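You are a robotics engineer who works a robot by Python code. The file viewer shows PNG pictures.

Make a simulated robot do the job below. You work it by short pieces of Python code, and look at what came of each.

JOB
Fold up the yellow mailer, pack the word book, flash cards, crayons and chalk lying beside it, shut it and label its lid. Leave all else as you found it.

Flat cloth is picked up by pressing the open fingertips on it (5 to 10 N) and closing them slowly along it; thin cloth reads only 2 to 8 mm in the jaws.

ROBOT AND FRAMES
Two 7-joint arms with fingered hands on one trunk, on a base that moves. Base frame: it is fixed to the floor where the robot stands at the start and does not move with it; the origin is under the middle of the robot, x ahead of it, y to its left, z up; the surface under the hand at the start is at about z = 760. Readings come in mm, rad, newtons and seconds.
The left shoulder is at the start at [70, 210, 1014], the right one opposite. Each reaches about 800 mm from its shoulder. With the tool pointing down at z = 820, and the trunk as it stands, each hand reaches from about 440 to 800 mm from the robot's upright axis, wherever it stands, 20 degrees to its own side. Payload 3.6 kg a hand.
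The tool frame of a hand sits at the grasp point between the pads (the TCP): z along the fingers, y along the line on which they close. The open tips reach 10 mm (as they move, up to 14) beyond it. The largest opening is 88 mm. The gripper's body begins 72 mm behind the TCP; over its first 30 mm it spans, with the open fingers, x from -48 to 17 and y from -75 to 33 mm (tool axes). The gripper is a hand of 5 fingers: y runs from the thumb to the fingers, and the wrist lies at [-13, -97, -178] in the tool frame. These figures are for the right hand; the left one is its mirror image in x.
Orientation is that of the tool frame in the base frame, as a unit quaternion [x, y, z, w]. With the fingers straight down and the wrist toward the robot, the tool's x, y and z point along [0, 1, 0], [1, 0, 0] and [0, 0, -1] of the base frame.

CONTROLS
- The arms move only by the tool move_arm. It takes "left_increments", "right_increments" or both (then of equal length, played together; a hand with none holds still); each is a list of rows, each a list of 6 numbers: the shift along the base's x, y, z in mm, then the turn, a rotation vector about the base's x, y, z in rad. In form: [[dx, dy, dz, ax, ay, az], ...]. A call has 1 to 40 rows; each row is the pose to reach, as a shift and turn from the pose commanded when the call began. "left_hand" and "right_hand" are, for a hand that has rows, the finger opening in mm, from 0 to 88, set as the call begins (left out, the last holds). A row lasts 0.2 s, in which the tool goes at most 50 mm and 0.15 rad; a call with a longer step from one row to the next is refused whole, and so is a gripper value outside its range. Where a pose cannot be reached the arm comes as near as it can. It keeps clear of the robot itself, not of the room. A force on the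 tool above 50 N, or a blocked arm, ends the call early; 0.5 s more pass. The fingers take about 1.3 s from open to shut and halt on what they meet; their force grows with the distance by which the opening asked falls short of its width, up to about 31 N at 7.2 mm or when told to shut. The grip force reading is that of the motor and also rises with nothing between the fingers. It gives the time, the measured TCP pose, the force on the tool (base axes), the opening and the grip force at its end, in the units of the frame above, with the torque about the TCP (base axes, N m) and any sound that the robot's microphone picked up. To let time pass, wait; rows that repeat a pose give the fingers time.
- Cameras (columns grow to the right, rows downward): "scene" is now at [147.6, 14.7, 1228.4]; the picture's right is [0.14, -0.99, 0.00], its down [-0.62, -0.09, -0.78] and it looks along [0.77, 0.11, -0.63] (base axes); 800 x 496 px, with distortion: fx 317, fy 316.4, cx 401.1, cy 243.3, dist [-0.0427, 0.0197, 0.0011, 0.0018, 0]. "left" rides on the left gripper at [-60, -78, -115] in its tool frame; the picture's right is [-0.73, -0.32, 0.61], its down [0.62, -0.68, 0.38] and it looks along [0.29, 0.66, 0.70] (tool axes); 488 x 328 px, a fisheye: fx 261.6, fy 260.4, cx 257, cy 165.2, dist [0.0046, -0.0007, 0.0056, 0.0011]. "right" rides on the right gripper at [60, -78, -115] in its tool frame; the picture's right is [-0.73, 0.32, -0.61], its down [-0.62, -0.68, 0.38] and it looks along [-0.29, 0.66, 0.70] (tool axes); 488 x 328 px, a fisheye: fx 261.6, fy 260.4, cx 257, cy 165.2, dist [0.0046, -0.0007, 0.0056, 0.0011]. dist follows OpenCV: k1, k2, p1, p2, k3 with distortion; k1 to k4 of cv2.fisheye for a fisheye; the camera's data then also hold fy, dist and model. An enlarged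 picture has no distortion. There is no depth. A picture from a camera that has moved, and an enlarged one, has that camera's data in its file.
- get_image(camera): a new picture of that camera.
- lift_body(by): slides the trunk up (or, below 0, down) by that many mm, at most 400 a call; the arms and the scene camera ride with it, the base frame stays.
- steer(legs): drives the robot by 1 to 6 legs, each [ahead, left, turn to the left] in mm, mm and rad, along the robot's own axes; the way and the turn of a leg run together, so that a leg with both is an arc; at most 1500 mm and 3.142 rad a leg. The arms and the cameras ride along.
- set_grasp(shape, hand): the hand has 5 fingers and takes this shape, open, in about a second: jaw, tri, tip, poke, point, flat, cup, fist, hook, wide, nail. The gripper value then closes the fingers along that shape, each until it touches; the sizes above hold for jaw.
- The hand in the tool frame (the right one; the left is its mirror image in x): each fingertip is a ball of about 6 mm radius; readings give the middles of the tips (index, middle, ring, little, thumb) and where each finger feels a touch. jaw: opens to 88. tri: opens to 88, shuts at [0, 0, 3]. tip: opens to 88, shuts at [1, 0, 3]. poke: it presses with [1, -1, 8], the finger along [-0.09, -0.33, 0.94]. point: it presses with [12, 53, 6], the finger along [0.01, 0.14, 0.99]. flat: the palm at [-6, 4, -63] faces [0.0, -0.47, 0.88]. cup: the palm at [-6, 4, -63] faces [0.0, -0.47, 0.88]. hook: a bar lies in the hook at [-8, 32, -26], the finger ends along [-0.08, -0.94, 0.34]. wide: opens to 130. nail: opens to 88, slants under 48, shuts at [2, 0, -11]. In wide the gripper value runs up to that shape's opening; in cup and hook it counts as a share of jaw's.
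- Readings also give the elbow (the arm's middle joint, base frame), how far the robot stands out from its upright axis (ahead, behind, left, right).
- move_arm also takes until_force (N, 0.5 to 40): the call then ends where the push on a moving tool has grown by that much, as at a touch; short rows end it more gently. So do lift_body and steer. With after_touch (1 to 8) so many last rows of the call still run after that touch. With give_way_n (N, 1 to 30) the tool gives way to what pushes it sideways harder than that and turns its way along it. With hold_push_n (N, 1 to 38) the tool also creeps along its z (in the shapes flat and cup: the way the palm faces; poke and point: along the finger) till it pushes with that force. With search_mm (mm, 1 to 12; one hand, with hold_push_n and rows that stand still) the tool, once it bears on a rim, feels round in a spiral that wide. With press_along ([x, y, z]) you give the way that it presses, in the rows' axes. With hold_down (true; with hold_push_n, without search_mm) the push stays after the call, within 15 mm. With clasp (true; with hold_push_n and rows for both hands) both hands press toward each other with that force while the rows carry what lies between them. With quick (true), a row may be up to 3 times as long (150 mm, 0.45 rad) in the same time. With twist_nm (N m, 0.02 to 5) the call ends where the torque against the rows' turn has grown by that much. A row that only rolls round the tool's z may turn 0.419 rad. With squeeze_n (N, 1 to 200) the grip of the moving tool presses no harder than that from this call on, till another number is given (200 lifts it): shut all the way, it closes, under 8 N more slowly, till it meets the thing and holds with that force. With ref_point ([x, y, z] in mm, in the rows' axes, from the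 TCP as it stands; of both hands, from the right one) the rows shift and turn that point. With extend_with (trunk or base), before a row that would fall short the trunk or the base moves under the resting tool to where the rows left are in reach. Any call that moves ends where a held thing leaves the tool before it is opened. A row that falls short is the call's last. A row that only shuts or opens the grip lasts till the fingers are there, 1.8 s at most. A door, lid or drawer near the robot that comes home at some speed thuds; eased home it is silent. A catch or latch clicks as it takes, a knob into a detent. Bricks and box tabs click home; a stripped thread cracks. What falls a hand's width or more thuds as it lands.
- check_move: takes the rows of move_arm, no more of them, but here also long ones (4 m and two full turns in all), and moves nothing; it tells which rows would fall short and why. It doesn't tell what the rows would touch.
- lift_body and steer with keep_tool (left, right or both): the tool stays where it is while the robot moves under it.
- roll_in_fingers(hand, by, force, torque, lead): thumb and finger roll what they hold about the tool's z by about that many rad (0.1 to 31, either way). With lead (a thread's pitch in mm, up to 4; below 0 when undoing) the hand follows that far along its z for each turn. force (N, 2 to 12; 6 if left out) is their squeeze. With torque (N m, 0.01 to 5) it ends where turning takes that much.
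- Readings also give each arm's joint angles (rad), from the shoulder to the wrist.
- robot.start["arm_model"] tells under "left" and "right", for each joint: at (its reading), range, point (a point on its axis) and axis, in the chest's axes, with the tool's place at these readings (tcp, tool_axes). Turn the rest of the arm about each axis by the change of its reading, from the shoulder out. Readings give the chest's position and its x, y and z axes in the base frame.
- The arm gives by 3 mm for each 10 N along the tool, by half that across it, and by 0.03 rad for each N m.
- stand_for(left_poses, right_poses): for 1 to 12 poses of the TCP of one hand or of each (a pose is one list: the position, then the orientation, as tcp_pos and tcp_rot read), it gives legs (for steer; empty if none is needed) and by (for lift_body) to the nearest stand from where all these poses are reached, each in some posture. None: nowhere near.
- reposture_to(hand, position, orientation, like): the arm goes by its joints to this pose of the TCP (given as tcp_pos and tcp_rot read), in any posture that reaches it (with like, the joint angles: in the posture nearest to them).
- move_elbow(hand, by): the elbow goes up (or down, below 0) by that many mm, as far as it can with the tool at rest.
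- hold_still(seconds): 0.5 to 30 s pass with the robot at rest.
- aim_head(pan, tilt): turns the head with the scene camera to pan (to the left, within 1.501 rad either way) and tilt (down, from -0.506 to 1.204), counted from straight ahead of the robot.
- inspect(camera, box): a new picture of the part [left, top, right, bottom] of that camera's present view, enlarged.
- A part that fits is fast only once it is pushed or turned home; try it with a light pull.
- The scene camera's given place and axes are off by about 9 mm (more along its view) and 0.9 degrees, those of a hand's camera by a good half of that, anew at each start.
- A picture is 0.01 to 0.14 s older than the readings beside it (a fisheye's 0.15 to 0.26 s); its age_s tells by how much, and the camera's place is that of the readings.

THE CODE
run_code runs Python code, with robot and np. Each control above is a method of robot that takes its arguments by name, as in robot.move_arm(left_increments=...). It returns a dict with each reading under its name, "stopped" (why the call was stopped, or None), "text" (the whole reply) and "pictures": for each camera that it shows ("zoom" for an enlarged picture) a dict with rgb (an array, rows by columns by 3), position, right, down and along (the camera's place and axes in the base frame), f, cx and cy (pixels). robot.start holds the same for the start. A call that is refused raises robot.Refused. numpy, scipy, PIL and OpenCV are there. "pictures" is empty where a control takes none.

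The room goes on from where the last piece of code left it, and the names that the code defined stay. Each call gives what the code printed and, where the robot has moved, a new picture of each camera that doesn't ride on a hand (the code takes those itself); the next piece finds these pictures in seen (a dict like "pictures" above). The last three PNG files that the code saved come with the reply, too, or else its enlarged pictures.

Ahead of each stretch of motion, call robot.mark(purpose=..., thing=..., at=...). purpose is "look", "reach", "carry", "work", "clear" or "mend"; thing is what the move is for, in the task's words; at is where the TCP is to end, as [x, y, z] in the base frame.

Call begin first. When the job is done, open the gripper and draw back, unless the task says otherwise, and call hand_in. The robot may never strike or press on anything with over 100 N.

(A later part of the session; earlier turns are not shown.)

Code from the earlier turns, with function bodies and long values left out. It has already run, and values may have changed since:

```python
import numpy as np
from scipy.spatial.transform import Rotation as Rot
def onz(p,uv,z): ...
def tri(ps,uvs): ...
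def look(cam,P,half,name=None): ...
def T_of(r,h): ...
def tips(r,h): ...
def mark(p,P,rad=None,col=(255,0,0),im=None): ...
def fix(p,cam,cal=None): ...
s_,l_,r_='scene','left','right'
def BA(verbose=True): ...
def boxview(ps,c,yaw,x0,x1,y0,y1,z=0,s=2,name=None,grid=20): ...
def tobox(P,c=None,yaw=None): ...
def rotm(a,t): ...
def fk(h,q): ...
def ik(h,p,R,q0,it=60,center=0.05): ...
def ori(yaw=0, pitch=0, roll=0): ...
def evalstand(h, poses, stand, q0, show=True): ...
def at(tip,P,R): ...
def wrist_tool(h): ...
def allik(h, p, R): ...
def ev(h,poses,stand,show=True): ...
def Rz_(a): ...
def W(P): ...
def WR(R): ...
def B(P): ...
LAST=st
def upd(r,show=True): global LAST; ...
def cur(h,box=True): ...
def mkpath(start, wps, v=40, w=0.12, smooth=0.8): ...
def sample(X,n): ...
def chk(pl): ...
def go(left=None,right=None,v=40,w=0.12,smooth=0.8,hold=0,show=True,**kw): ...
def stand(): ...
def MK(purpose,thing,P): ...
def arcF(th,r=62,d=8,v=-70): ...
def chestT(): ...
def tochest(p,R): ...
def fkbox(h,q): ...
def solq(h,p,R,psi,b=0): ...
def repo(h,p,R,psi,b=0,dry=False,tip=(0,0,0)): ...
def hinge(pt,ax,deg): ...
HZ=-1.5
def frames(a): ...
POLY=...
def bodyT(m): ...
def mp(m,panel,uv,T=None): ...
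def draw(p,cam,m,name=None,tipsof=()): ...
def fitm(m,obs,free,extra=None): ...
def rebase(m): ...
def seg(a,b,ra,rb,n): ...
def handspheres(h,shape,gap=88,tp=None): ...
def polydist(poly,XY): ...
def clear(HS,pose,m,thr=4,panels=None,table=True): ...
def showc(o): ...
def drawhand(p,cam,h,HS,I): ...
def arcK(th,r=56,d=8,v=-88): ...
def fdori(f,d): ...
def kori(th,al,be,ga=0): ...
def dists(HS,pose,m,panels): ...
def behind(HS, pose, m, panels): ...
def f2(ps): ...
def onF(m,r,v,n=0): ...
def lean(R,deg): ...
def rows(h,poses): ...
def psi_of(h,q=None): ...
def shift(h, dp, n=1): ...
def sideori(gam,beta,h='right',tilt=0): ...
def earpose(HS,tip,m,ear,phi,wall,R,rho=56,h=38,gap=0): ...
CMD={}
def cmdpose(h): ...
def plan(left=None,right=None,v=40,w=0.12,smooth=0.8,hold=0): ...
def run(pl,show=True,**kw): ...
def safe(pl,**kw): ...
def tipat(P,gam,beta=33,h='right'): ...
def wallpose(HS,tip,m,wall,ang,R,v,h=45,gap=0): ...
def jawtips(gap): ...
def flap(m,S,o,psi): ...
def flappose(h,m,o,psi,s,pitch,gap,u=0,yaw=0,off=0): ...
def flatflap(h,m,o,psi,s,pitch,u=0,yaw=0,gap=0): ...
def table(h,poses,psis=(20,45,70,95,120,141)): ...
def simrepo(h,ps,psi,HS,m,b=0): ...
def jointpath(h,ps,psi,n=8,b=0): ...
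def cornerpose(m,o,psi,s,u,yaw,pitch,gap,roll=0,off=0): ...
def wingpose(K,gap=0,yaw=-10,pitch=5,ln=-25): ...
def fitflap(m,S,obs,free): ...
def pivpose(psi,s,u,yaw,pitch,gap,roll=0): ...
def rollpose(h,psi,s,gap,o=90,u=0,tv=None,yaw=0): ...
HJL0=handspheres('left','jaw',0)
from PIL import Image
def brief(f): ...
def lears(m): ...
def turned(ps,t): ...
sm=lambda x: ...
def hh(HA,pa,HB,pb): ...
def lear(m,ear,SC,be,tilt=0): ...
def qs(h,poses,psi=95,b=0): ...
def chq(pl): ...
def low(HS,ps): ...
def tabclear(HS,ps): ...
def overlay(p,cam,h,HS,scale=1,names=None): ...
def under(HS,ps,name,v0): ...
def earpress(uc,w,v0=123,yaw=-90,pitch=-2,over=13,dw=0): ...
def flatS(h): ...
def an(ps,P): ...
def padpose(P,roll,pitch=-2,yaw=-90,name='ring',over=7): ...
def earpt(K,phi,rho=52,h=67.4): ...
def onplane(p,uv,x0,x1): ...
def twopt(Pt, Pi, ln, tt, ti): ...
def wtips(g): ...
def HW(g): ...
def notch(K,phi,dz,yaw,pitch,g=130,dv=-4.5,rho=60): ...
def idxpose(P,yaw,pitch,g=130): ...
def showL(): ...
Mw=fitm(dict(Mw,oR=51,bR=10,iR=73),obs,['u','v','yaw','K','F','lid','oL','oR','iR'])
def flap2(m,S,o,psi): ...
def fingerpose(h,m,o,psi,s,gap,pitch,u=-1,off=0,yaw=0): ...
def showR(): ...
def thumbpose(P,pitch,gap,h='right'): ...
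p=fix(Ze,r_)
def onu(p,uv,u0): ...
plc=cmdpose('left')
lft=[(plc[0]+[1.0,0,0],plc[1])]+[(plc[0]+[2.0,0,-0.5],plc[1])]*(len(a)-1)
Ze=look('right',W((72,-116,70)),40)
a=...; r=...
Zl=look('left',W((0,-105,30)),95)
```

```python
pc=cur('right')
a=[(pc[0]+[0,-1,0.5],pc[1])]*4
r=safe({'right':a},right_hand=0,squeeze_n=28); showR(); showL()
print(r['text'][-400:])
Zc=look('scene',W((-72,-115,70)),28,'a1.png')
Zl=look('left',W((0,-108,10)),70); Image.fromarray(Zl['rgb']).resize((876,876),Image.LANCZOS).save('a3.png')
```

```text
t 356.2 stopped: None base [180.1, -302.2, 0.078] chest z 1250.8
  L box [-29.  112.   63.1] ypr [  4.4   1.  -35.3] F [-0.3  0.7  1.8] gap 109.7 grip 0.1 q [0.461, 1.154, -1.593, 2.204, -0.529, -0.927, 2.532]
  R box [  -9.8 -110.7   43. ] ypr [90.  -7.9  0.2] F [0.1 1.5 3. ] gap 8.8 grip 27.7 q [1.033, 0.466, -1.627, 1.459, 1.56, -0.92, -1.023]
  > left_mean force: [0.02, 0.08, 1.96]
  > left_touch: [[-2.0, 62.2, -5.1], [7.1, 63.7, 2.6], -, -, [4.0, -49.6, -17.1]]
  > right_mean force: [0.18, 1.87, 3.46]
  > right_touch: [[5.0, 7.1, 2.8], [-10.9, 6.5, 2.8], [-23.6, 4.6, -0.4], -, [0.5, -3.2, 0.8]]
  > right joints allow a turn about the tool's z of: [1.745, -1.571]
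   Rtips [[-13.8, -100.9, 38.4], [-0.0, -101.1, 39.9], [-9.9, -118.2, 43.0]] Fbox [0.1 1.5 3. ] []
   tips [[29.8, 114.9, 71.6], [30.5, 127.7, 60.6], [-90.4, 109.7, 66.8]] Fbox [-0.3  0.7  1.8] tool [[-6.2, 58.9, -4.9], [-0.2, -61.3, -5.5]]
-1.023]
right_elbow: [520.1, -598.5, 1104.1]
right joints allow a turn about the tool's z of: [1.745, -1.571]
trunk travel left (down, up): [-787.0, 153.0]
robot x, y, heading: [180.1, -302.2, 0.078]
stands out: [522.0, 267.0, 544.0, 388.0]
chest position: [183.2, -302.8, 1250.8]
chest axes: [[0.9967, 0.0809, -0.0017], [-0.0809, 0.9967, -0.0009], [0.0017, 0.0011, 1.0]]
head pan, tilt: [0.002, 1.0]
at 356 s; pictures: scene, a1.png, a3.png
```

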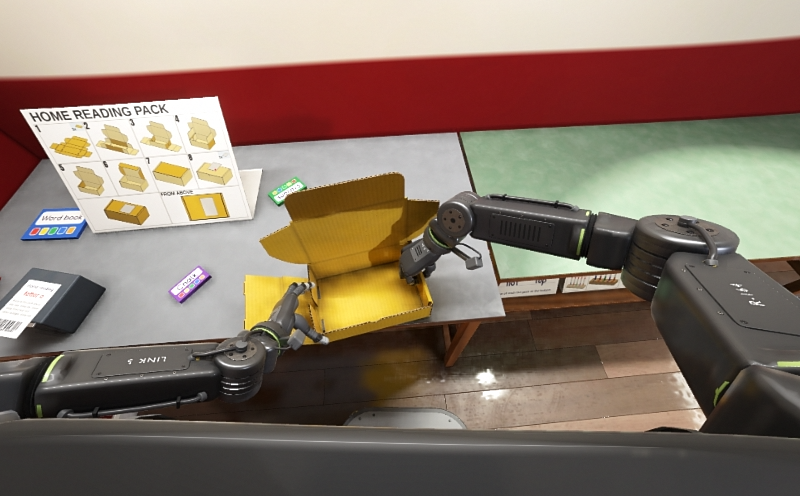

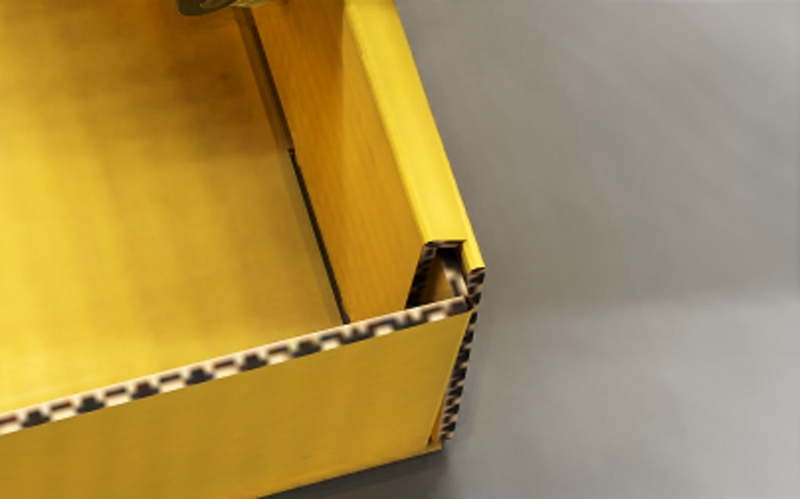

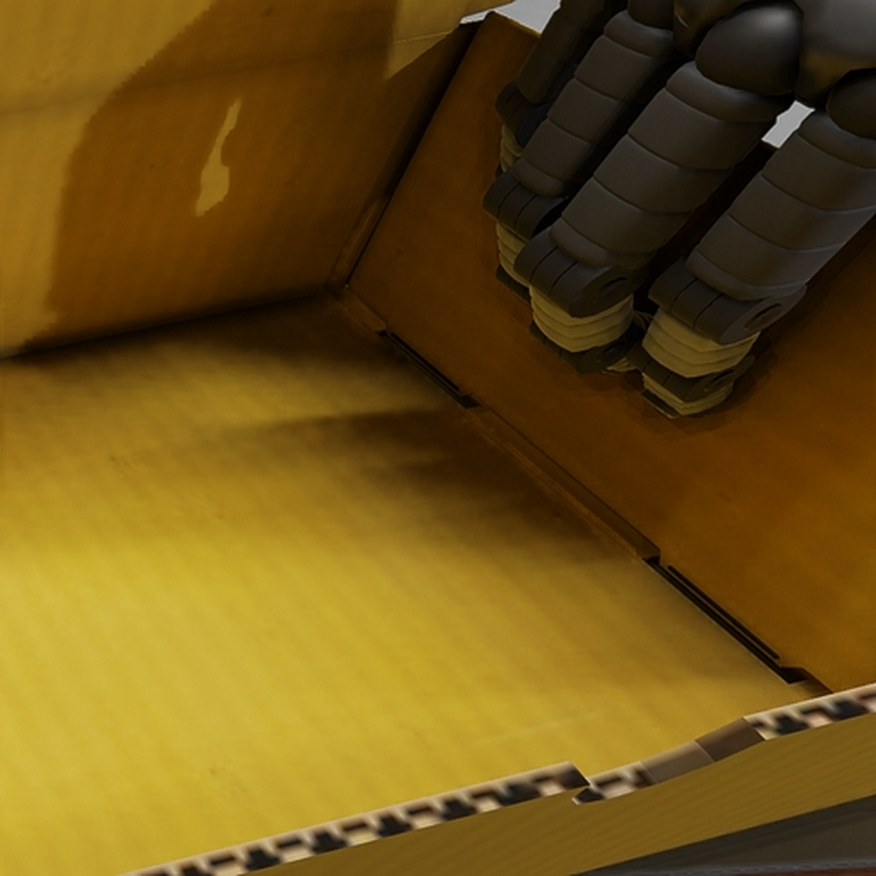

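```python
pc=cur('right'); c0_=pc[0]+pc[1]@np.array([0,0,2.])
a=[at(np.array([0,0,2.]),c0_+[0,-0.5,-dz],ori(90,pt,0)) for dz,pt in ((3,-10),(6,-13),(8.5,-16),(10.5,-19),(11,-21),(11,-21))]
r=safe({'right':a}); showR(); showL()
print([k for k in r.keys() if not k.startswith(('left','right'))])
Zc=look('scene',W((-72,-115,70)),28,'a1.png')
Zl=look('left',W((0,-108,10)),70); Image.fromarray(Zl['rgb']).resize((876,876),Image.LANCZOS).save('a3.png')
```

```text
t 357.9 stopped: None base [180.1, -302.2, 0.078] chest z 1251.8
  L box [-29.3 112.6  63.1] ypr [  4.3   1.2 -35.2] F [-0.3  0.2  2.8] gap 109.8 grip 0.0 q [0.463, 1.15, -1.593, 2.201, -0.525, -0.927, 2.531]
  R box [  -8.2 -107.2   39.6] ypr [ 90.  -19.7  -0.5] F [ 2.2  1.8 25.3] gap 9.8 grip 27.7 q [1.094, 0.375, -1.721, 1.468, 1.358, -0.991, -0.784]
  > left_touch: [[-2.0, 62.6, -5.0], [6.9, 63.4, 2.8], -, -, -]
  > right_touch: [[10.1, 5.1, 5.0], [-6.0, 5.1, 5.8], [-23.3, 2.4, -0.7], -, [0.5, -6.8, 0.0]]
  > right joints allow a turn about the tool's z of: [1.396, -1.222]
   Rtips [[-16.4, -100.6, 35.5], [0.7, -100.9, 35.9], [-9.8, -117.1, 42.1]] Fbox [ 2.2  1.8 25.3] []
   tips [[29.4, 115.4, 71.7], [30.2, 128.2, 60.7], [-90.7, 110.3, 66.7]] Fbox [-0.3  0.2  2.8] tool [[-6.2, 58.9, -4.9], [-0.2, -61.3, -5.5]]
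['stopped', 'text', 'clock', 'trunk travel left (down, up)', 'robot x, y, heading', 'stands out', 'chest position', 'chest axes', 'head pan, tilt', 'pictures']
at 358 s; pictures: scene, a1.png, a3.png
```

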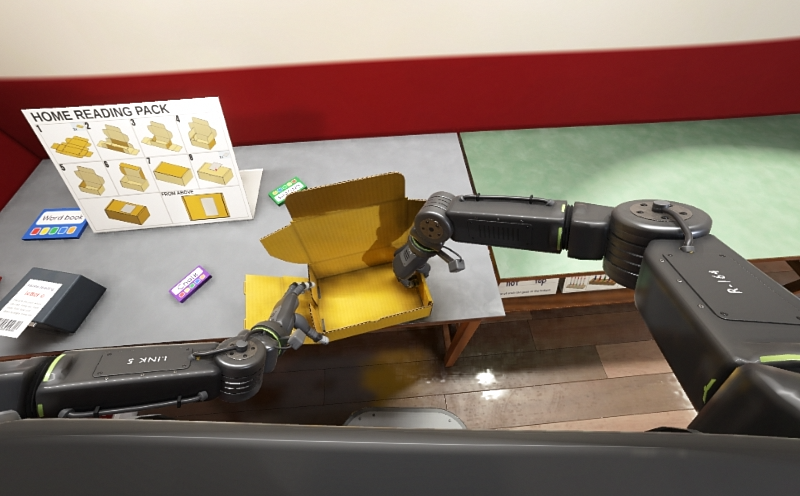

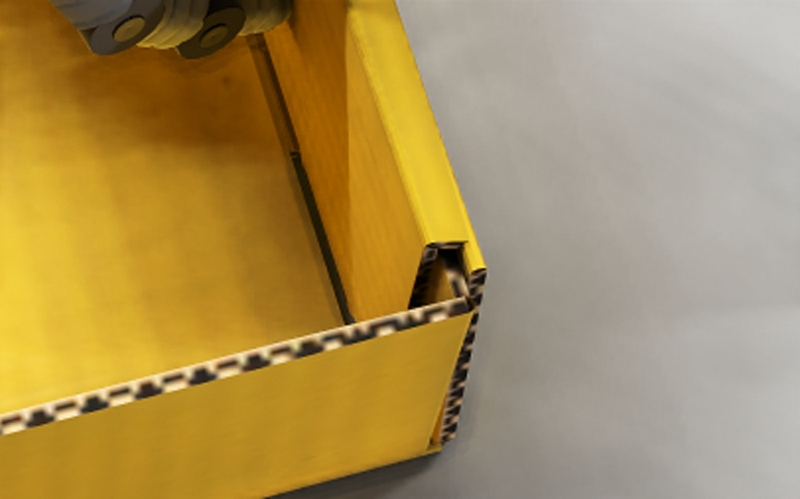

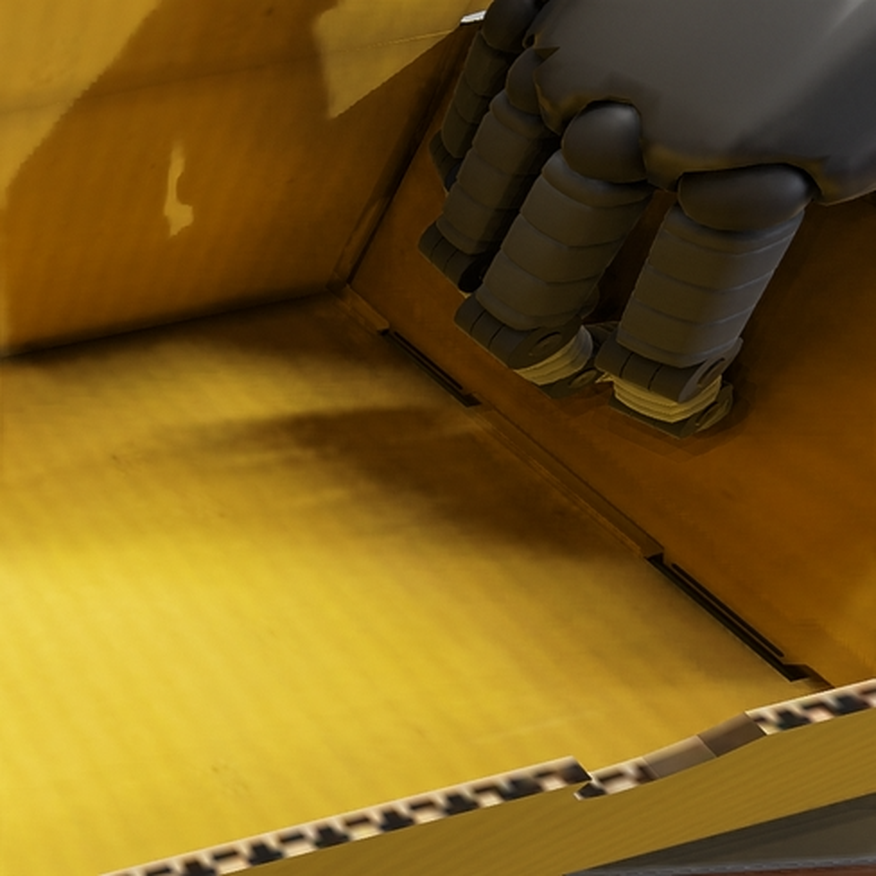

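```python
Zd=look('right',W((-72,-114,72)),26); Image.fromarray(Zd['rgb']).resize((732,732),Image.LANCZOS).save('a2.png')
p=fix(Zc,s_)
print('ridge inner corner',onu(p,(427,243),-74),'outer top',onu(p,(484,270),-78),'F end',onu(p,(470,309),-78), 'by z',np.round(B(onz(p,(427,243),761.8+77.5)),1),np.round(B(onz(p,(484,270),761.8+74.5)),1),np.round(B(onz(p,(470,309),761.8+73.5)),1))
HJR10=handspheres('right','jaw',10)
for rp in (-20,-5):
  pR_=at(np.array([0,0,2.]),(-9,-109,38),ori(90,rp,0))
  for yw in (-90,-70,-50):
    for pt in (0,15):
      for ln in (0,20,35):
        R=ori(yw,pt,0)@(ori(0,0,0).T@lean(ori(0,0,0),ln))
        ps=at(np.array([-2,0,3.]),(-58,-110,82),R)
        a=ev('left',[ps],stand(),False)
        print(rp,yw,pt,ln,hh(HJL0,ps,HJR10,pR_),np.round(a[0],2),np.round(R[:,2],2))
```

```text
ridge inner corner [ -74.  -105.2   68.5] outer top [ -78.  -112.9   62.1] F end [ -78.  -111.9   47.6] by z [[ -77.3 -103.3   77.5]] [[ -82.3 -110.2   74.5]] [[ -86.8 -106.6   73.5]]
-20 -90 0 0 (-19, 'palm', 'wrist') [0.68 0.46] [ 0.  0. -1.]
-20 -90 0 20 (-2, 'little_tip', 'thumb') [ 0.53 -0.  ] [ 0.34  0.   -0.94]
-20 -90 0 35 (-2, 'palm', 'cam') [ 0.41 -0.14] [ 0.57  0.   -0.82]
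-20 -90 15 0 (-15, 'little', 'palm') [0.65 0.44] [ 0.   -0.26 -0.97]
-20 -90 15 20 (-3, 'little_tip', 'thumb') [0.53 0.11] [ 0.34 -0.24 -0.91]
-20 -90 15 35 (4, 'little_tip', 'thumb') [0.52 0.15] [ 0.57 -0.21 -0.79]
-20 -70 0 0 (-18, 'palm', 'wrist') [0.6  0.19] [ 0.  0. -1.]
-20 -70 0 20 (-5, 'little', 'thumb') [0.28 0.03] [ 0.32  0.12 -0.94]
-20 -70 0 35 (-4, 'palm', 'cam') [0.27 0.08] [ 0.54  0.2  -0.82]
-20 -70 15 0 (-14, 'little', 'thumb') [0.55 0.09] [ 0.09 -0.24 -0.97]
-20 -70 15 20 (-2, 'little', 'thumb') [ 0.51 -0.01] [ 0.4  -0.11 -0.91]
-20 -70 15 35 (6, 'little', 'thumb') [0.55 0.31] [ 0.61 -0.   -0.79]
-20 -50 0 0 (-18, 'little', 'palm') [0.38 0.08] [ 0.  0. -1.]
-20 -50 0 20 (-7, 'little', 'thumb') [0.03 0.03] [ 0.26  0.22 -0.94]
-20 -50 0 35 (-6, 'palm', 'cam') [-0.12 -0.12] [ 0.44  0.37 -0.82]
-20 -50 15 0 (-11, 'little', 'palm') [ 0.48 -0.11] [ 0.17 -0.2  -0.97]
-20 -50 15 20 (1, 'little', 'palm') [0.41 0.29] [ 0.42  0.03 -0.91]
-20 -50 15 35 (6, 'palm', 'cam') [0.25 0.25] [ 0.58  0.21 -0.79]
-5 -90 0 0 (-12, 'little', 'thumb') [0.68 0.46] [ 0.  0. -1.]
-5 -90 0 20 (-1, 'little', 'thumb') [ 0.53 -0.  ] [ 0.34  0.   -0.94]
-5 -90 0 35 (6, 'little_tip', 'palm') [ 0.41 -0.14] [ 0.57  0.   -0.82]
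-5 -90 15 0 (-13, 'little', 'palm') [0.65 0.44] [ 0.   -0.26 -0.97]
-5 -90 15 20 (-1, 'little', 'palm') [0.53 0.11] [ 0.34 -0.24 -0.91]
-5 -90 15 35 (4, 'little_tip', 'palm') [0.52 0.15] [ 0.57 -0.21 -0.79]
-5 -70 0 0 (-15, 'little', 'palm') [0.6  0.19] [ 0.  0. -1.]
-5 -70 0 20 (-4, 'little', 'palm') [0.28 0.03] [ 0.32  0.12 -0.94]
-5 -70 0 35 (3, 'little_tip', 'palm') [0.27 0.08] [ 0.54  0.2  -0.82]
-5 -70 15 0 (-14, 'little', 'palm') [0.55 0.09] [ 0.09 -0.24 -0.97]
-5 -70 15 20 (-3, 'little', 'palm') [ 0.51 -0.01] [ 0.4  -0.11 -0.91]
-5 -70 15 35 (4, 'little_tip', 'palm') [0.55 0.31] [ 0.61 -0.   -0.79]
-5 -50 0 0 (-18, 'little', 'palm') [0.38 0.08] [ 0.  0. -1.]
-5 -50 0 20 (-8, 'little', 'palm') [0.03 0.03] [ 0.26  0.22 -0.94]
-5 -50 0 35 (0, 'little', 'palm') [-0.12 -0.12] [ 0.44  0.37 -0.82]
-5 -50 15 0 (-11, 'little', 'palm') [ 0.48 -0.11] [ 0.17 -0.2  -0.97]
-5 -50 15 20 (0, 'little', 'palm') [0.41 0.29] [ 0.42  0.03 -0.91]
-5 -50 15 35 (8, 'little', 'palm') [0.25 0.25] [ 0.58  0.21 -0.79]
at 358 s; pictures: a2.png
```

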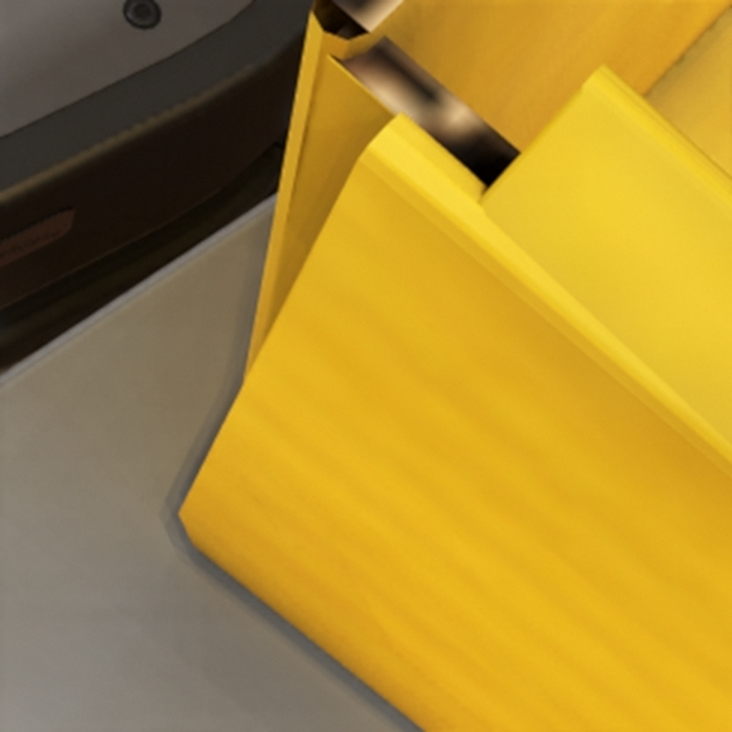

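```python
Zs=look('scene',W((0,0,50)),170,'a1.png')
obs=[(s_,Zc,'oR',(-78,-194,-3),(484,270)),(s_,Zc,'F',(-151.5,-116,-3),(470,311)),(s_,Zc,'base',(-76.5,-118.5,-2),(438,452)),(s_,Zs,'iL',(71.5,273.2),(125,211)),(s_,Zs,'base',(-40.5,111.75),(308,327)),(s_,Zs,'base',(40.5,111.75),(298,250)),(s_,Zs,'lid',(301.5,107.5),(234,88)),(s_,Zs,'K',(151.7,116,-1.5),(272,185))]
Mw=fitm(dict(Mw,oR=91,bR=65,iR=114,eFR=91,eKR=91,eKL=90),obs,['u','v','yaw','K','F','oL']); rebase(Mw)
draw(Zs,s_,Mw,'a2.png',tipsof=('left','right'))
pR_=cur('right'); print(pR_[0],np.round(B(tips(LAST,'right')),1).tolist())
res=[]
for g in (0,54):
  HS=handspheres('left','jaw',g); tp=jawtips(g)*[-1,1,1]
  for yw in (-60,-40,-20,0):
    for pt in (0,12,25):
      for ln in (-30,-15,0,15):
        R=ori(yw,pt,0)@(ori(0,0,0).T@lean(ori(0,0,0),ln))
        z=(tp@R.T)[:,2]; k=z[:4].argmin()
        if g==0 and z[4]<z[k]: k=4
        ps=at(tp[k],(-56,-112.5,84),R); a=ev('left',[ps],stand(),False)
        c=hh(HS,ps,HJR10,pR_)
        if a[0,0]>0.1 and c[0]>6: res.append((g,yw,pt,ln,int(k),c,round(a[0,0],2),round(float(np.degrees(np.arccos(-R[2,2]))))))
for x in res: print(x)
```

```text
{'u': 1.6, 'v': 5.0, 'yaw': -3.0, 'K': 90.5, 'F': 86.4, 'oL': 34.7} res mm [-0.7  0.5  0.  -0.  -0.2 -0.5 -0.5 -0.3  0.6  0.6  1.  -0.1 -0.6  0.1  0.4 -0.1]
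{'c': array([ 578.84, -186.94,  761.8 ]), 'yaw': np.float64(0.348321580220961)} stand [-413.9   27.3  -15.3  490. ]
[  -4.   -112.56   39.6 ] [[-12.5, -106.4, 35.5], [4.6, -105.8, 35.9], [18.7, -104.9, 40.2], [31.3, -100.2, 46.4], [-5.1, -122.6, 42.1]]
(0, -20, 12, -15, 2, (8, 'little', 'palm'), np.float64(0.42), 19)
(0, -20, 25, -30, 2, (10, 'little', 'palm'), np.float64(0.54), 38)
(0, 0, 12, -30, 2, (9, 'middle', 'thumb'), np.float64(0.46), 32)
(0, 0, 12, -15, 2, (8, 'palm', 'cam'), np.float64(0.1), 19)
(0, 0, 25, -30, 2, (17, 'middle', 'thumb'), np.float64(0.54), 38)
(54, -60, 12, -15, 2, (8, 'little', 'palm'), np.float64(0.46), 19)
(54, -60, 25, -15, 2, (12, 'little', 'palm'), np.float64(0.52), 29)
(54, -60, 25, 0, 1, (9, 'little', 'palm'), np.float64(0.46), 25)
(54, -40, 0, -15, 2, (10, 'little', 'palm'), np.float64(0.41), 15)
(54, -40, 0, 0, 1, (7, 'little', 'palm'), np.float64(0.23), 0)
(54, -40, 12, -30, 2, (8, 'little', 'palm'), np.float64(0.45), 32)
(54, -40, 12, -15, 2, (16, 'little', 'palm'), np.float64(0.42), 19)
(54, -40, 12, 0, 1, (12, 'little', 'palm'), np.float64(0.42), 12)
(54, -40, 12, 15, 0, (8, 'little_tip', 'palm'), np.float64(0.35), 19)
(54, -40, 25, -30, 2, (13, 'little', 'palm'), np.float64(0.52), 38)
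(54, -40, 25, -15, 2, (20, 'little', 'palm'), np.float64(0.48), 29)
(54, -40, 25, 0, 1, (16, 'little', 'palm'), np.float64(0.48), 25)
(54, -40, 25, 15, 0, (13, 'little_tip', 'palm'), np.float64(0.53), 29)
(54, -20, 0, -30, 2, (13, 'little', 'palm'), np.float64(0.34), 30)
(54, -20, 0, -15, 2, (13, 'palm', 'cam'), np.float64(0.18), 15)
(54, -20, 12, -30, 2, (18, 'little', 'palm'), np.float64(0.44), 32)
(54, -20, 12, -15, 2, (22, 'index', 'cam'), np.float64(0.43), 19)
(54, -20, 12, 0, 1, (21, 'little', 'palm'), np.float64(0.19), 12)
(54, -20, 25, -30, 2, (23, 'little', 'palm'), np.float64(0.52), 38)
(54, -20, 25, -15, 2, (27, 'little', 'palm'), np.float64(0.55), 29)
(54, -20, 25, 0, 1, (25, 'little_tip', 'palm'), np.float64(0.44), 25)
(54, -20, 25, 15, 0, (22, 'ring_tip', 'palm'), np.float64(0.17), 29)
(54, 0, 0, -30, 2, (17, 'middle', 'palm'), np.float64(0.3), 30)
(54, 0, 12, -30, 2, (23, 'middle', 'thumb'), np.float64(0.46), 32)
(54, 0, 12, -15, 2, (15, 'palm', 'cam'), np.float64(0.11), 19)
(54, 0, 25, -30, 2, (30, 'middle', 'thumb'), np.float64(0.53), 38)
(54, 0, 25, -15, 2, (25, 'index', 'cam'), np.float64(0.24), 29)
at 358 s; pictures: a1.png, a2.png
```

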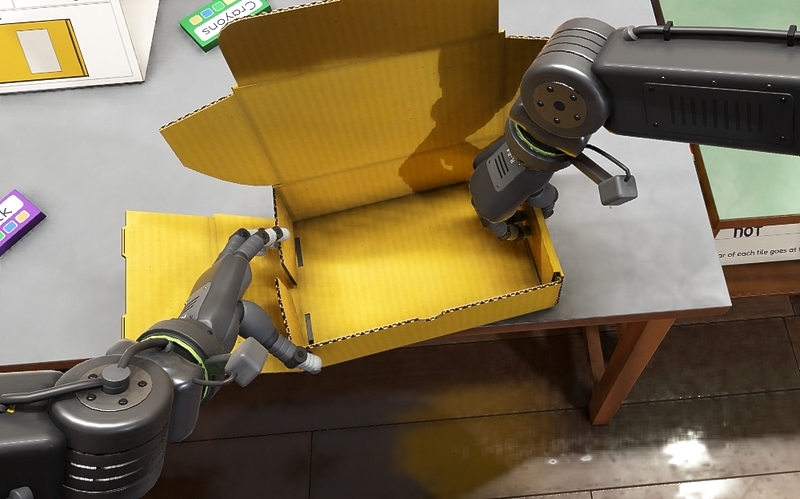

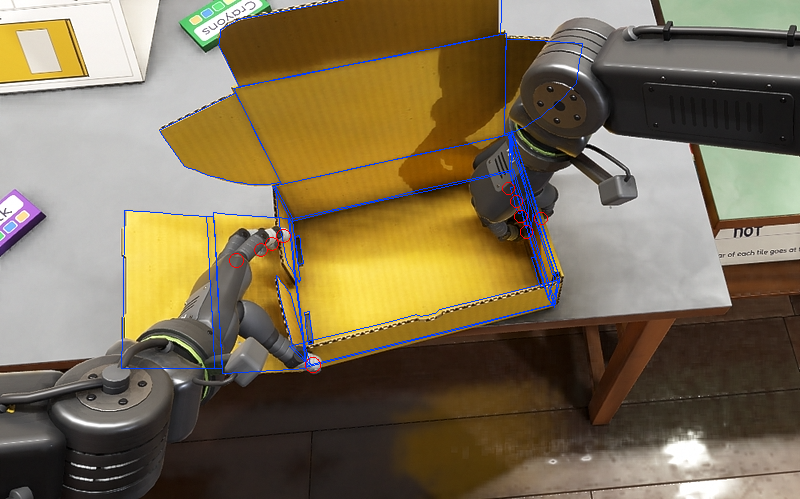

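```python
GL=50; HS=handspheres('left','jaw',GL); tpL=jawtips(GL)*[-1,1,1]
Rp=ori(-33,11,0)
pP=at(tpL[1],(-57,-113,84.5),Rp); print(hh(HS,pP,HJR10,pR_),showc(clear(HS,pP,Mw,8)))
pc=cur('left')
up=[(pc[0]+[0,3,10],pc[1]),(pc[0]+[-3,4,30],pc[1]),(pc[0]+[-8,0,52],pc[1])]
Rs=Rot.from_matrix([pc[1],Rp])
wp=[(np.array([-62,30,135.]),Rs.mean().as_matrix(),36),(pP[0]+[-6,12,34],Rp,30),(pP[0]+[0,0,8],Rp,14)]
X=mkpath(up[-1],wp,36,0.12,0.7); n=int(np.ceil(len(X)/20)); rest=sample(X,n)
print(n,[showc(clear(HS,a,Mw,6)) for a in rest],min(hh(HS,a,HJR10,pR_) for a in rest))
rr=chq({'left':up+rest+[(pP[0]+[0,0,-14],Rp)]})
if 'every row' in rr['text']:
    MK('reach','mailer right wall top',pP[0])
    r=run({'left':up},left_hand=118)
    if r['stopped'] is None:
        r=safe(plan(left=wp,v=36,w=0.12,smooth=0.7),left_hand=GL,squeeze_n=None) if False else safe(plan(left=wp,v=36,w=0.12,smooth=0.7),left_hand=GL); showL(); showR()
        Zc=look('scene',W((-60,-112,75)),40,'a1.png')
        Zd=look('right',W((-60,-114,78)),30); Image.fromarray(Zd['rgb']).resize((732,732),Image.LANCZOS).save('a2.png')
```

```text
(15, 'little', 'palm') middle_tip/bR:0.1 middle_tip/iR:0.1 middle_tip/oR:3.3 index_tip/oR:5.1 index_tip/bR:5.1 middle_tip/eFR:5.3 ring_tip/bR:6.9 ring_tip/iR:6.9 index_tip/iR:7.5
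13 ['', '', '', '', '', '', '', '', '', '', '', '', ''] (15, 'little', 'palm')
every row is in reach
t 359.9 stopped: None base [180.1, -302.2, 0.078] chest z 1251.8
  L box [-43.7 105.5 114.5] ypr [  7.4   0.9 -35.5] F [-0.4  0.8  0.5] gap 118.3 grip 0.1 q [0.49, 1.246, -1.559, 2.393, -0.421, -0.99, 2.438]
  R box [  -4.  -112.6   39.6] ypr [ 93.  -19.7  -0.5] F [ 3.2  1.8 24.2] gap 9.7 grip 27.8 q [1.094, 0.375, -1.721, 1.468, 1.358, -0.991, -0.784]
  > right_touch: [[10.6, 4.4, 4.4], [-7.3, 4.9, 6.5], [-22.3, 2.0, 0.2], -, [1.4, -6.8, 0.5]]
  > left joints allow a turn about the tool's z of: [1.047, -0.873]
t 363.2 stopped: None base [180.1, -302.2, 0.078] chest z 1251.2
  L box [ -89.1 -103.1   94.8] ypr [-33.2  11.1  -0. ] F [-0.5 -0.6  1. ] gap 50.6 grip 0.1 q [0.049, 0.267, -1.052, 2.096, -0.414, -1.285, 0.801]
  R box [  -4.1 -112.7   39.5] ypr [ 93.  -19.7  -0.5] F [ 3.4  3.2 23.5] gap 9.7 grip 27.7 q [1.094, 0.374, -1.721, 1.468, 1.358, -0.991, -0.784]
  > right_touch: [[9.8, 4.7, 5.8], [-6.8, 4.8, 6.1], [-23.0, 2.3, -0.4], -, [1.0, -6.3, -1.2]]
  > left joints allow a turn about the tool's z of: [2.269, -0.524]
   tips [[-67.0, -123.9, 97.8], [-58.3, -112.2, 98.4], [-114.7, -86.8, 85.1]] Fbox [-0.5 -0.6  1. ] tool [[-5.3, 29.9, 2.8], [-0.3, -31.7, 3.7]]
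   Rtips [[-12.6, -106.6, 35.4], [5.5, -105.1, 36.2], [-4.5, -122.3, 41.7]] Fbox [ 3.4  3.2 23.5] []
at 363 s; pictures: scene, a1.png, a2.png
```

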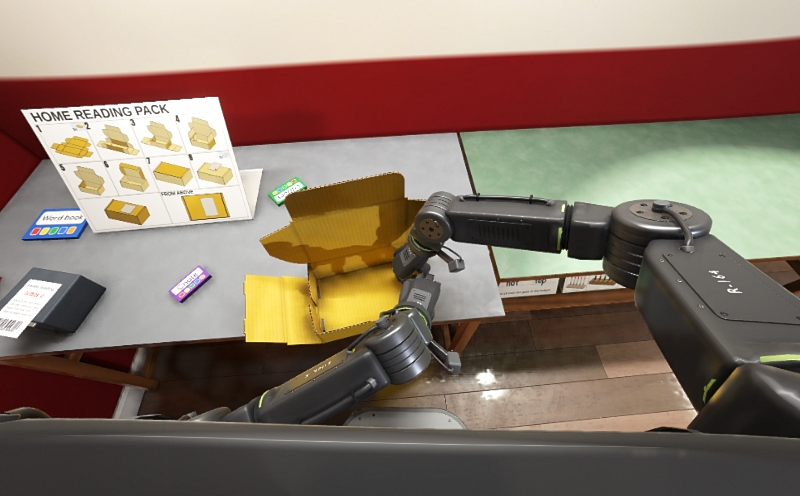

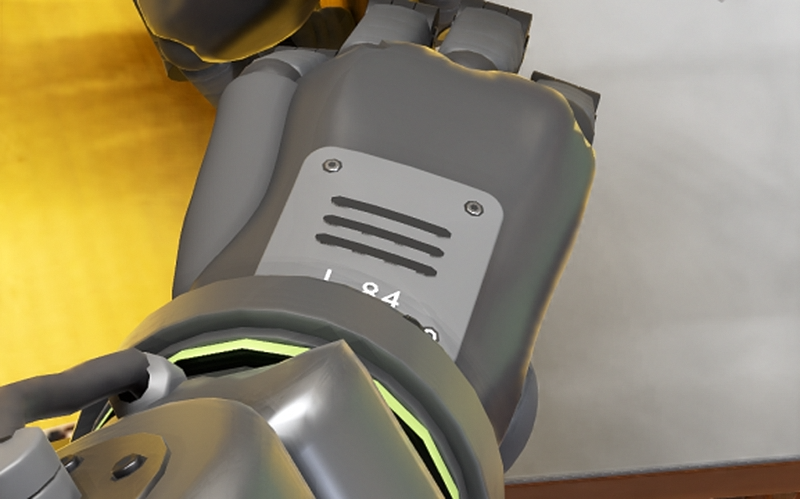

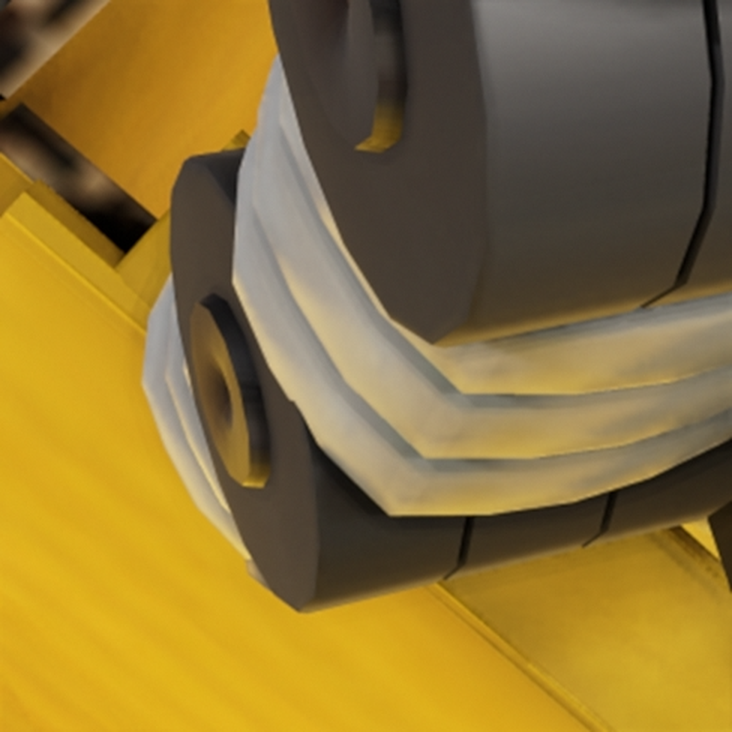

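```python
pc=cur('left')
a=[(pc[0]+[0,-0.8,-dz],pc[1]) for dz in (5,10,13,16,19,22,25,28)]
MK('work','mailer right wall top',a[-1][0])
r=safe({'left':a},until_force=26); showL(); showR()
print([l for l in r['text'].split('\n') if not l.startswith(('left','right','trunk','robot','stands','chest','head','clock'))])
Zl=look('left',W((-55,-113,72)),45); Image.fromarray(Zl['rgb']).resize((876,876),Image.LANCZOS).save('a3.png')
```

```text
t 365.3 stopped: None base [180.1, -302.1, 0.078] chest z 1251.1
  L box [ -87.2 -104.9   78.3] ypr [-33.   13.2   0.4] F [ 0.   3.6 25.2] gap 51.2 grip 0.1 q [0.03, 0.271, -1.058, 2.037, -0.475, -1.201, 0.845]
  R box [  -4.  -114.6   38.5] ypr [ 93.  -19.9  -0.7] F [ 6.2  1.6 19.6] gap 9.6 grip 27.7 q [1.093, 0.372, -1.721, 1.463, 1.354, -0.99, -0.787]
  > left_touch: [-, [11.1, 30.4, 6.7], -, -, -]
  > right_touch: [[8.8, 6.0, 5.3], [-7.6, 4.6, 6.4], [-23.0, 1.6, 0.0], -, [1.2, -6.6, -1.5]]
  > left joints allow a turn about the tool's z of: [2.094, -0.698]
   tips [[-65.1, -125.6, 82.4], [-56.3, -113.4, 84.9], [-112.5, -88.8, 67.5]] Fbox [ 0.   3.6 25.2] tool [[-5.3, 29.9, 2.8], [-0.3, -31.7, 3.7]]
   Rtips [[-12.0, -108.0, 34.2], [5.0, -107.2, 33.7], [-4.4, -124.1, 40.8]] Fbox [ 6.2  1.6 19.6] []
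[]
at 365 s; pictures: scene, a3.png
```

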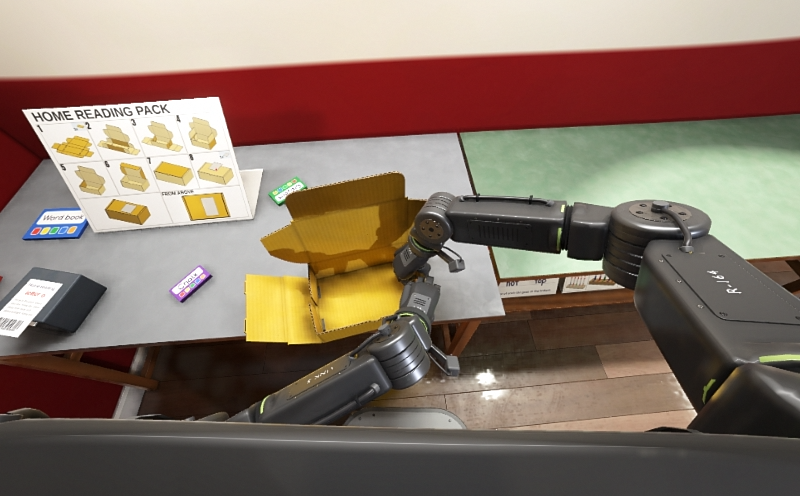

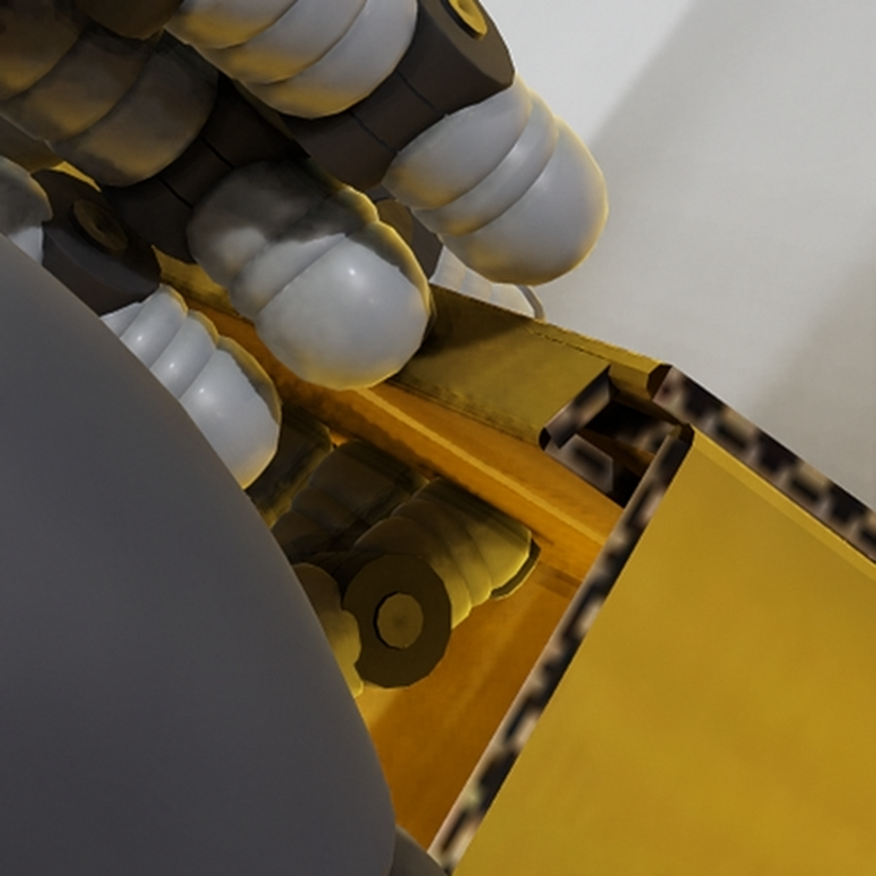

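```python
Zl=look('left',W((-74,-114,74)),14); Image.fromarray(Zl['rgb']).resize((976,976),Image.LANCZOS).save('a1.png')
p=fix(Zl,l_); print(np.round(B(np.array(p['position']))))
Zd=look('right',W((74,-114,72)),22); Image.fromarray(Zd['rgb']).resize((732,732),Image.LANCZOS).save('a2.png')
Zc=look('scene',W((40,-108,5)),45,'a3.png')
```

```text
[-202. -101.  170.]
at 366 s; pictures: a1.png, a2.png, a3.png
```

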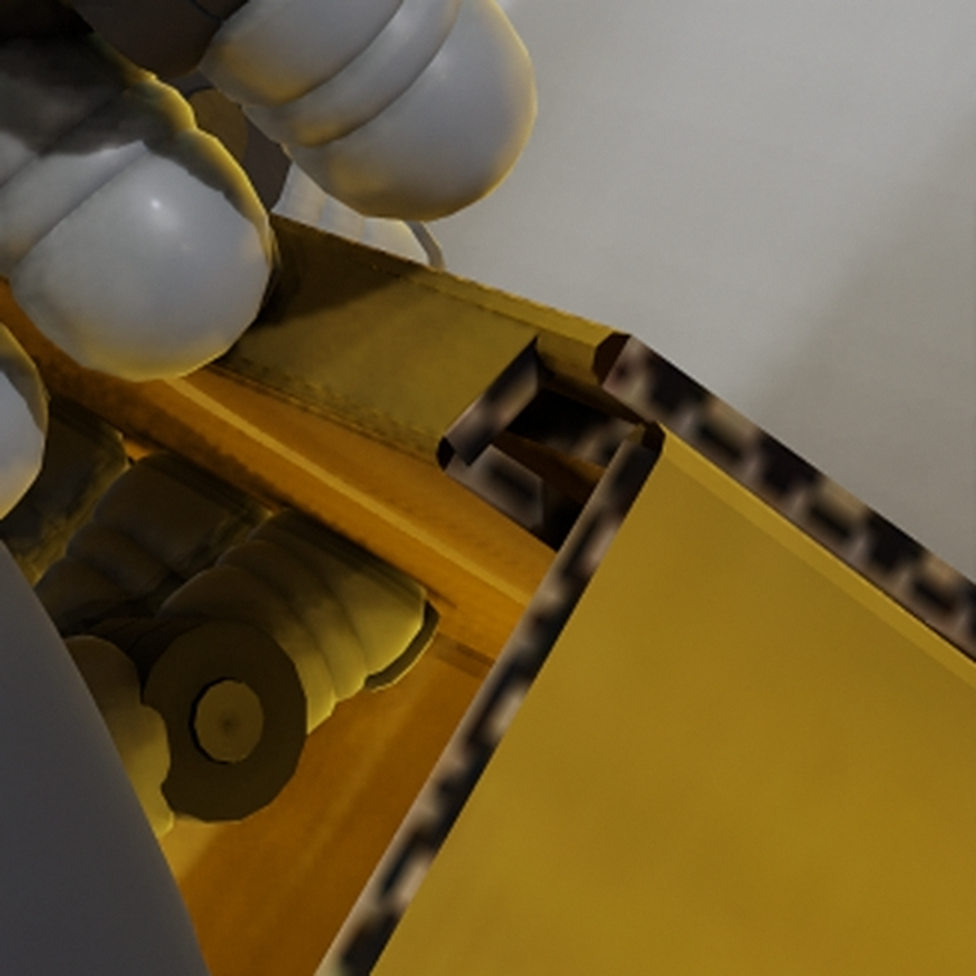

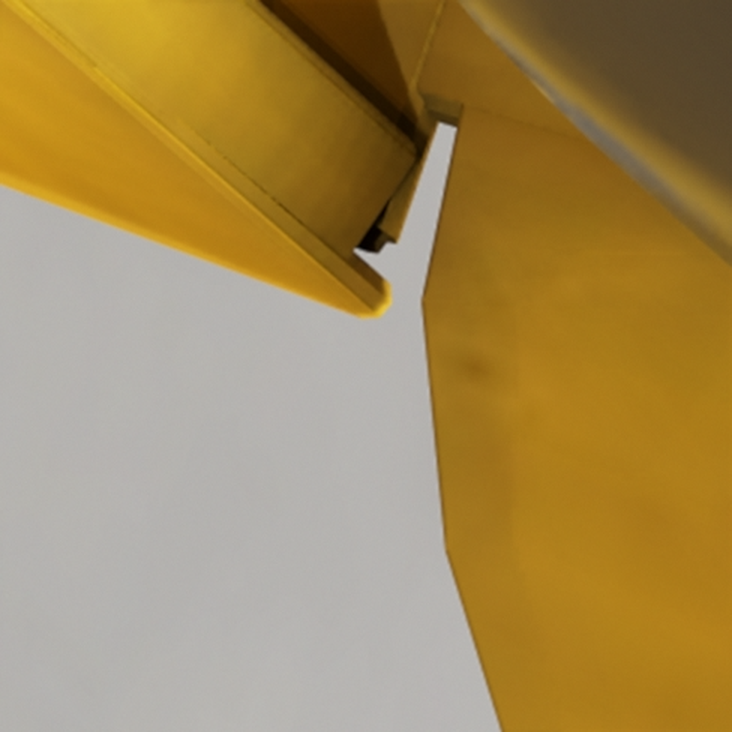

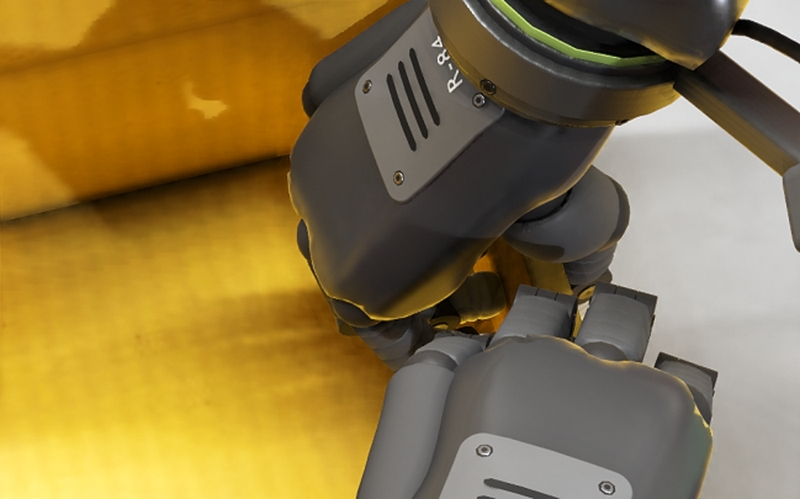

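```python
Z1=look('scene',W((0,-100,50)),70,'a.png')
Z2=look('left',W((-56,-113,70)),45,'b.png')
Z3=look('right',W((-10,-113,50)),120,'c.png')
```

```text
at 366 s; pictures: a.png, b.png, c.png
```

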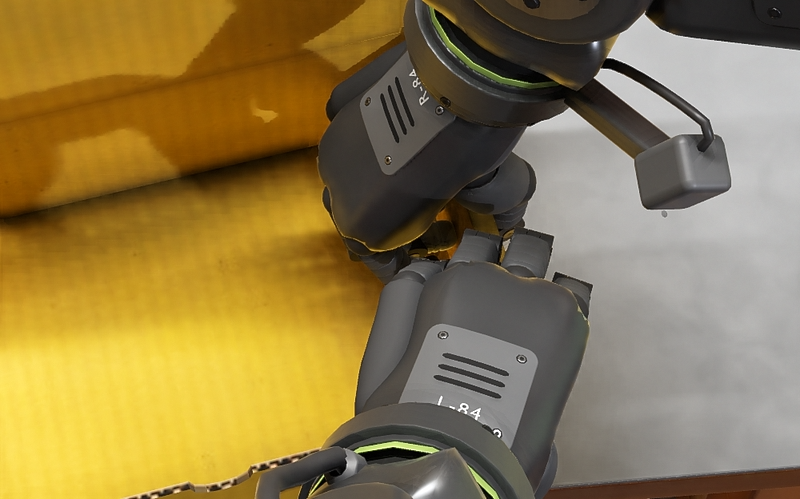

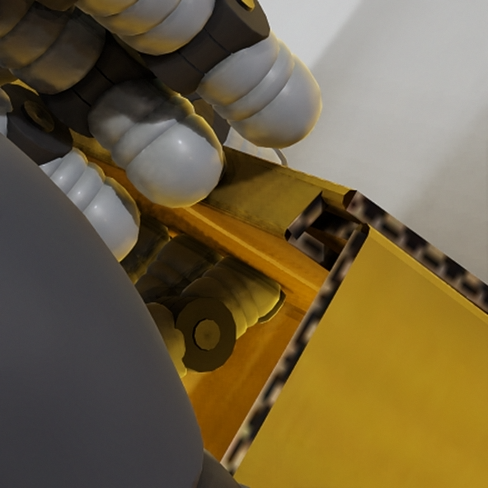

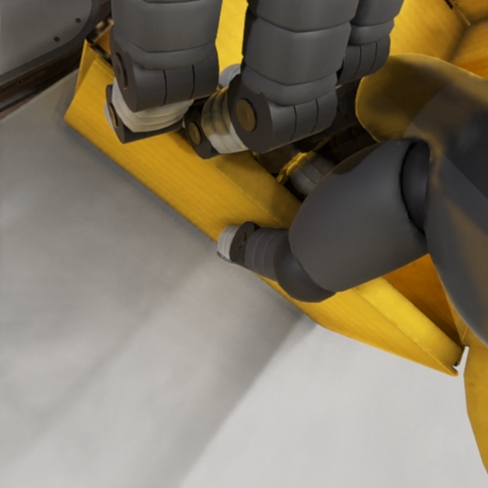

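```python
for k in ('oR','bR','iR','eFR','F'): print(k,POLY[k])
Z2=look('left',W((-73,-113,70)),20,'b.png')
I=Image.open('b.png').resize((976,976),Image.LANCZOS); I.save('b.png')
print(Z2.keys(),B(np.array(Z2['position'])))
```

```text
oR [(-78, -118.5), (-78, -194), (78, -194), (78, -118.5)]
bR [(-74, -194), (-74, -200.5), (74, -200.5), (74, -194)]
iR [(-74, -200.5), (-71, -273.2), (71.5, -273.2), (74, -200.5)]
eFR [(-79.5, -116), (-79.5, -184), (-83, -187.7), (-133.5, -187.7), (-146.5, -163), (-149.5, -116)]
F [(-76.5, -116), (-151.5, -116), (-151.5, -10), (-143, -6), (-143, 6), (-151.5, 10), (-151.5, 116), (-76.5, 116)]
dict_keys(['position', 'right', 'down', 'along', 'f', 'cx', 'cy', 'age_s', 'rgb']) [-205.56 -100.12  172.  ]
at 366 s; pictures: b.png
```

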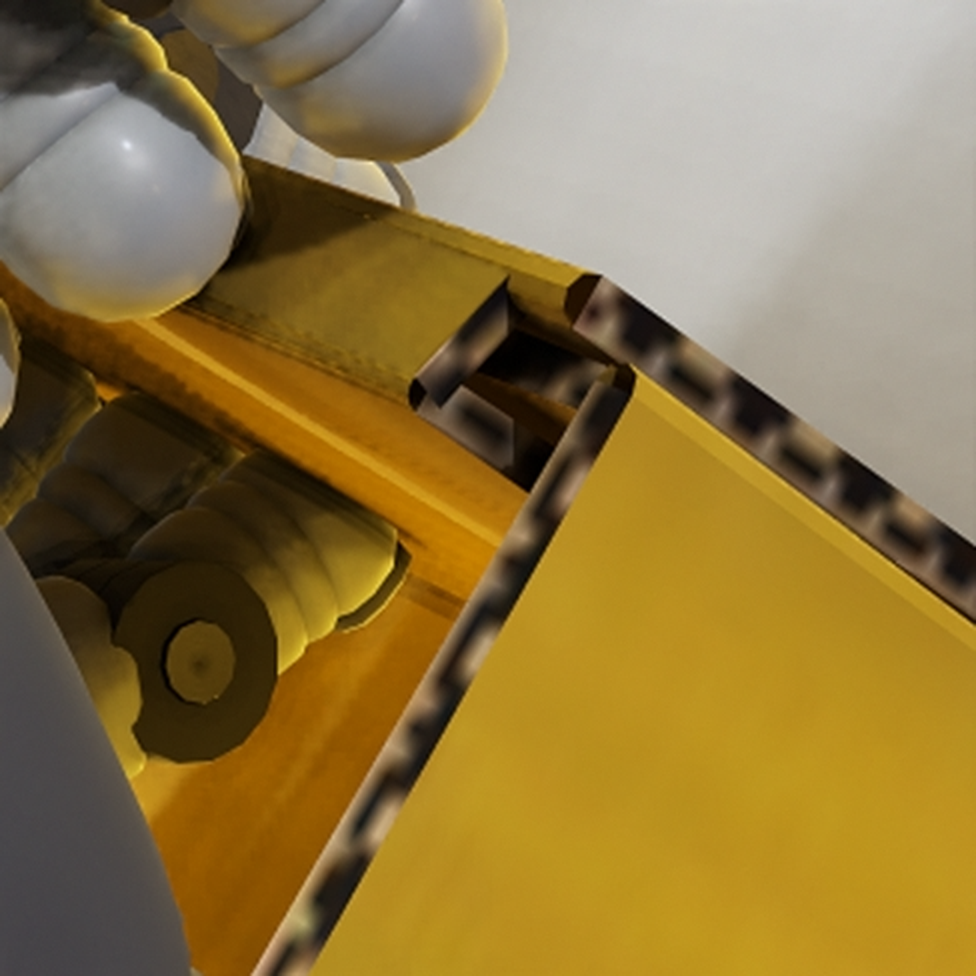

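```python
print(HZ)
q=fix(Z2,'left') if False else None
```

```text
-1.5
at 366 s; pictures: none, as the robot has not moved
```

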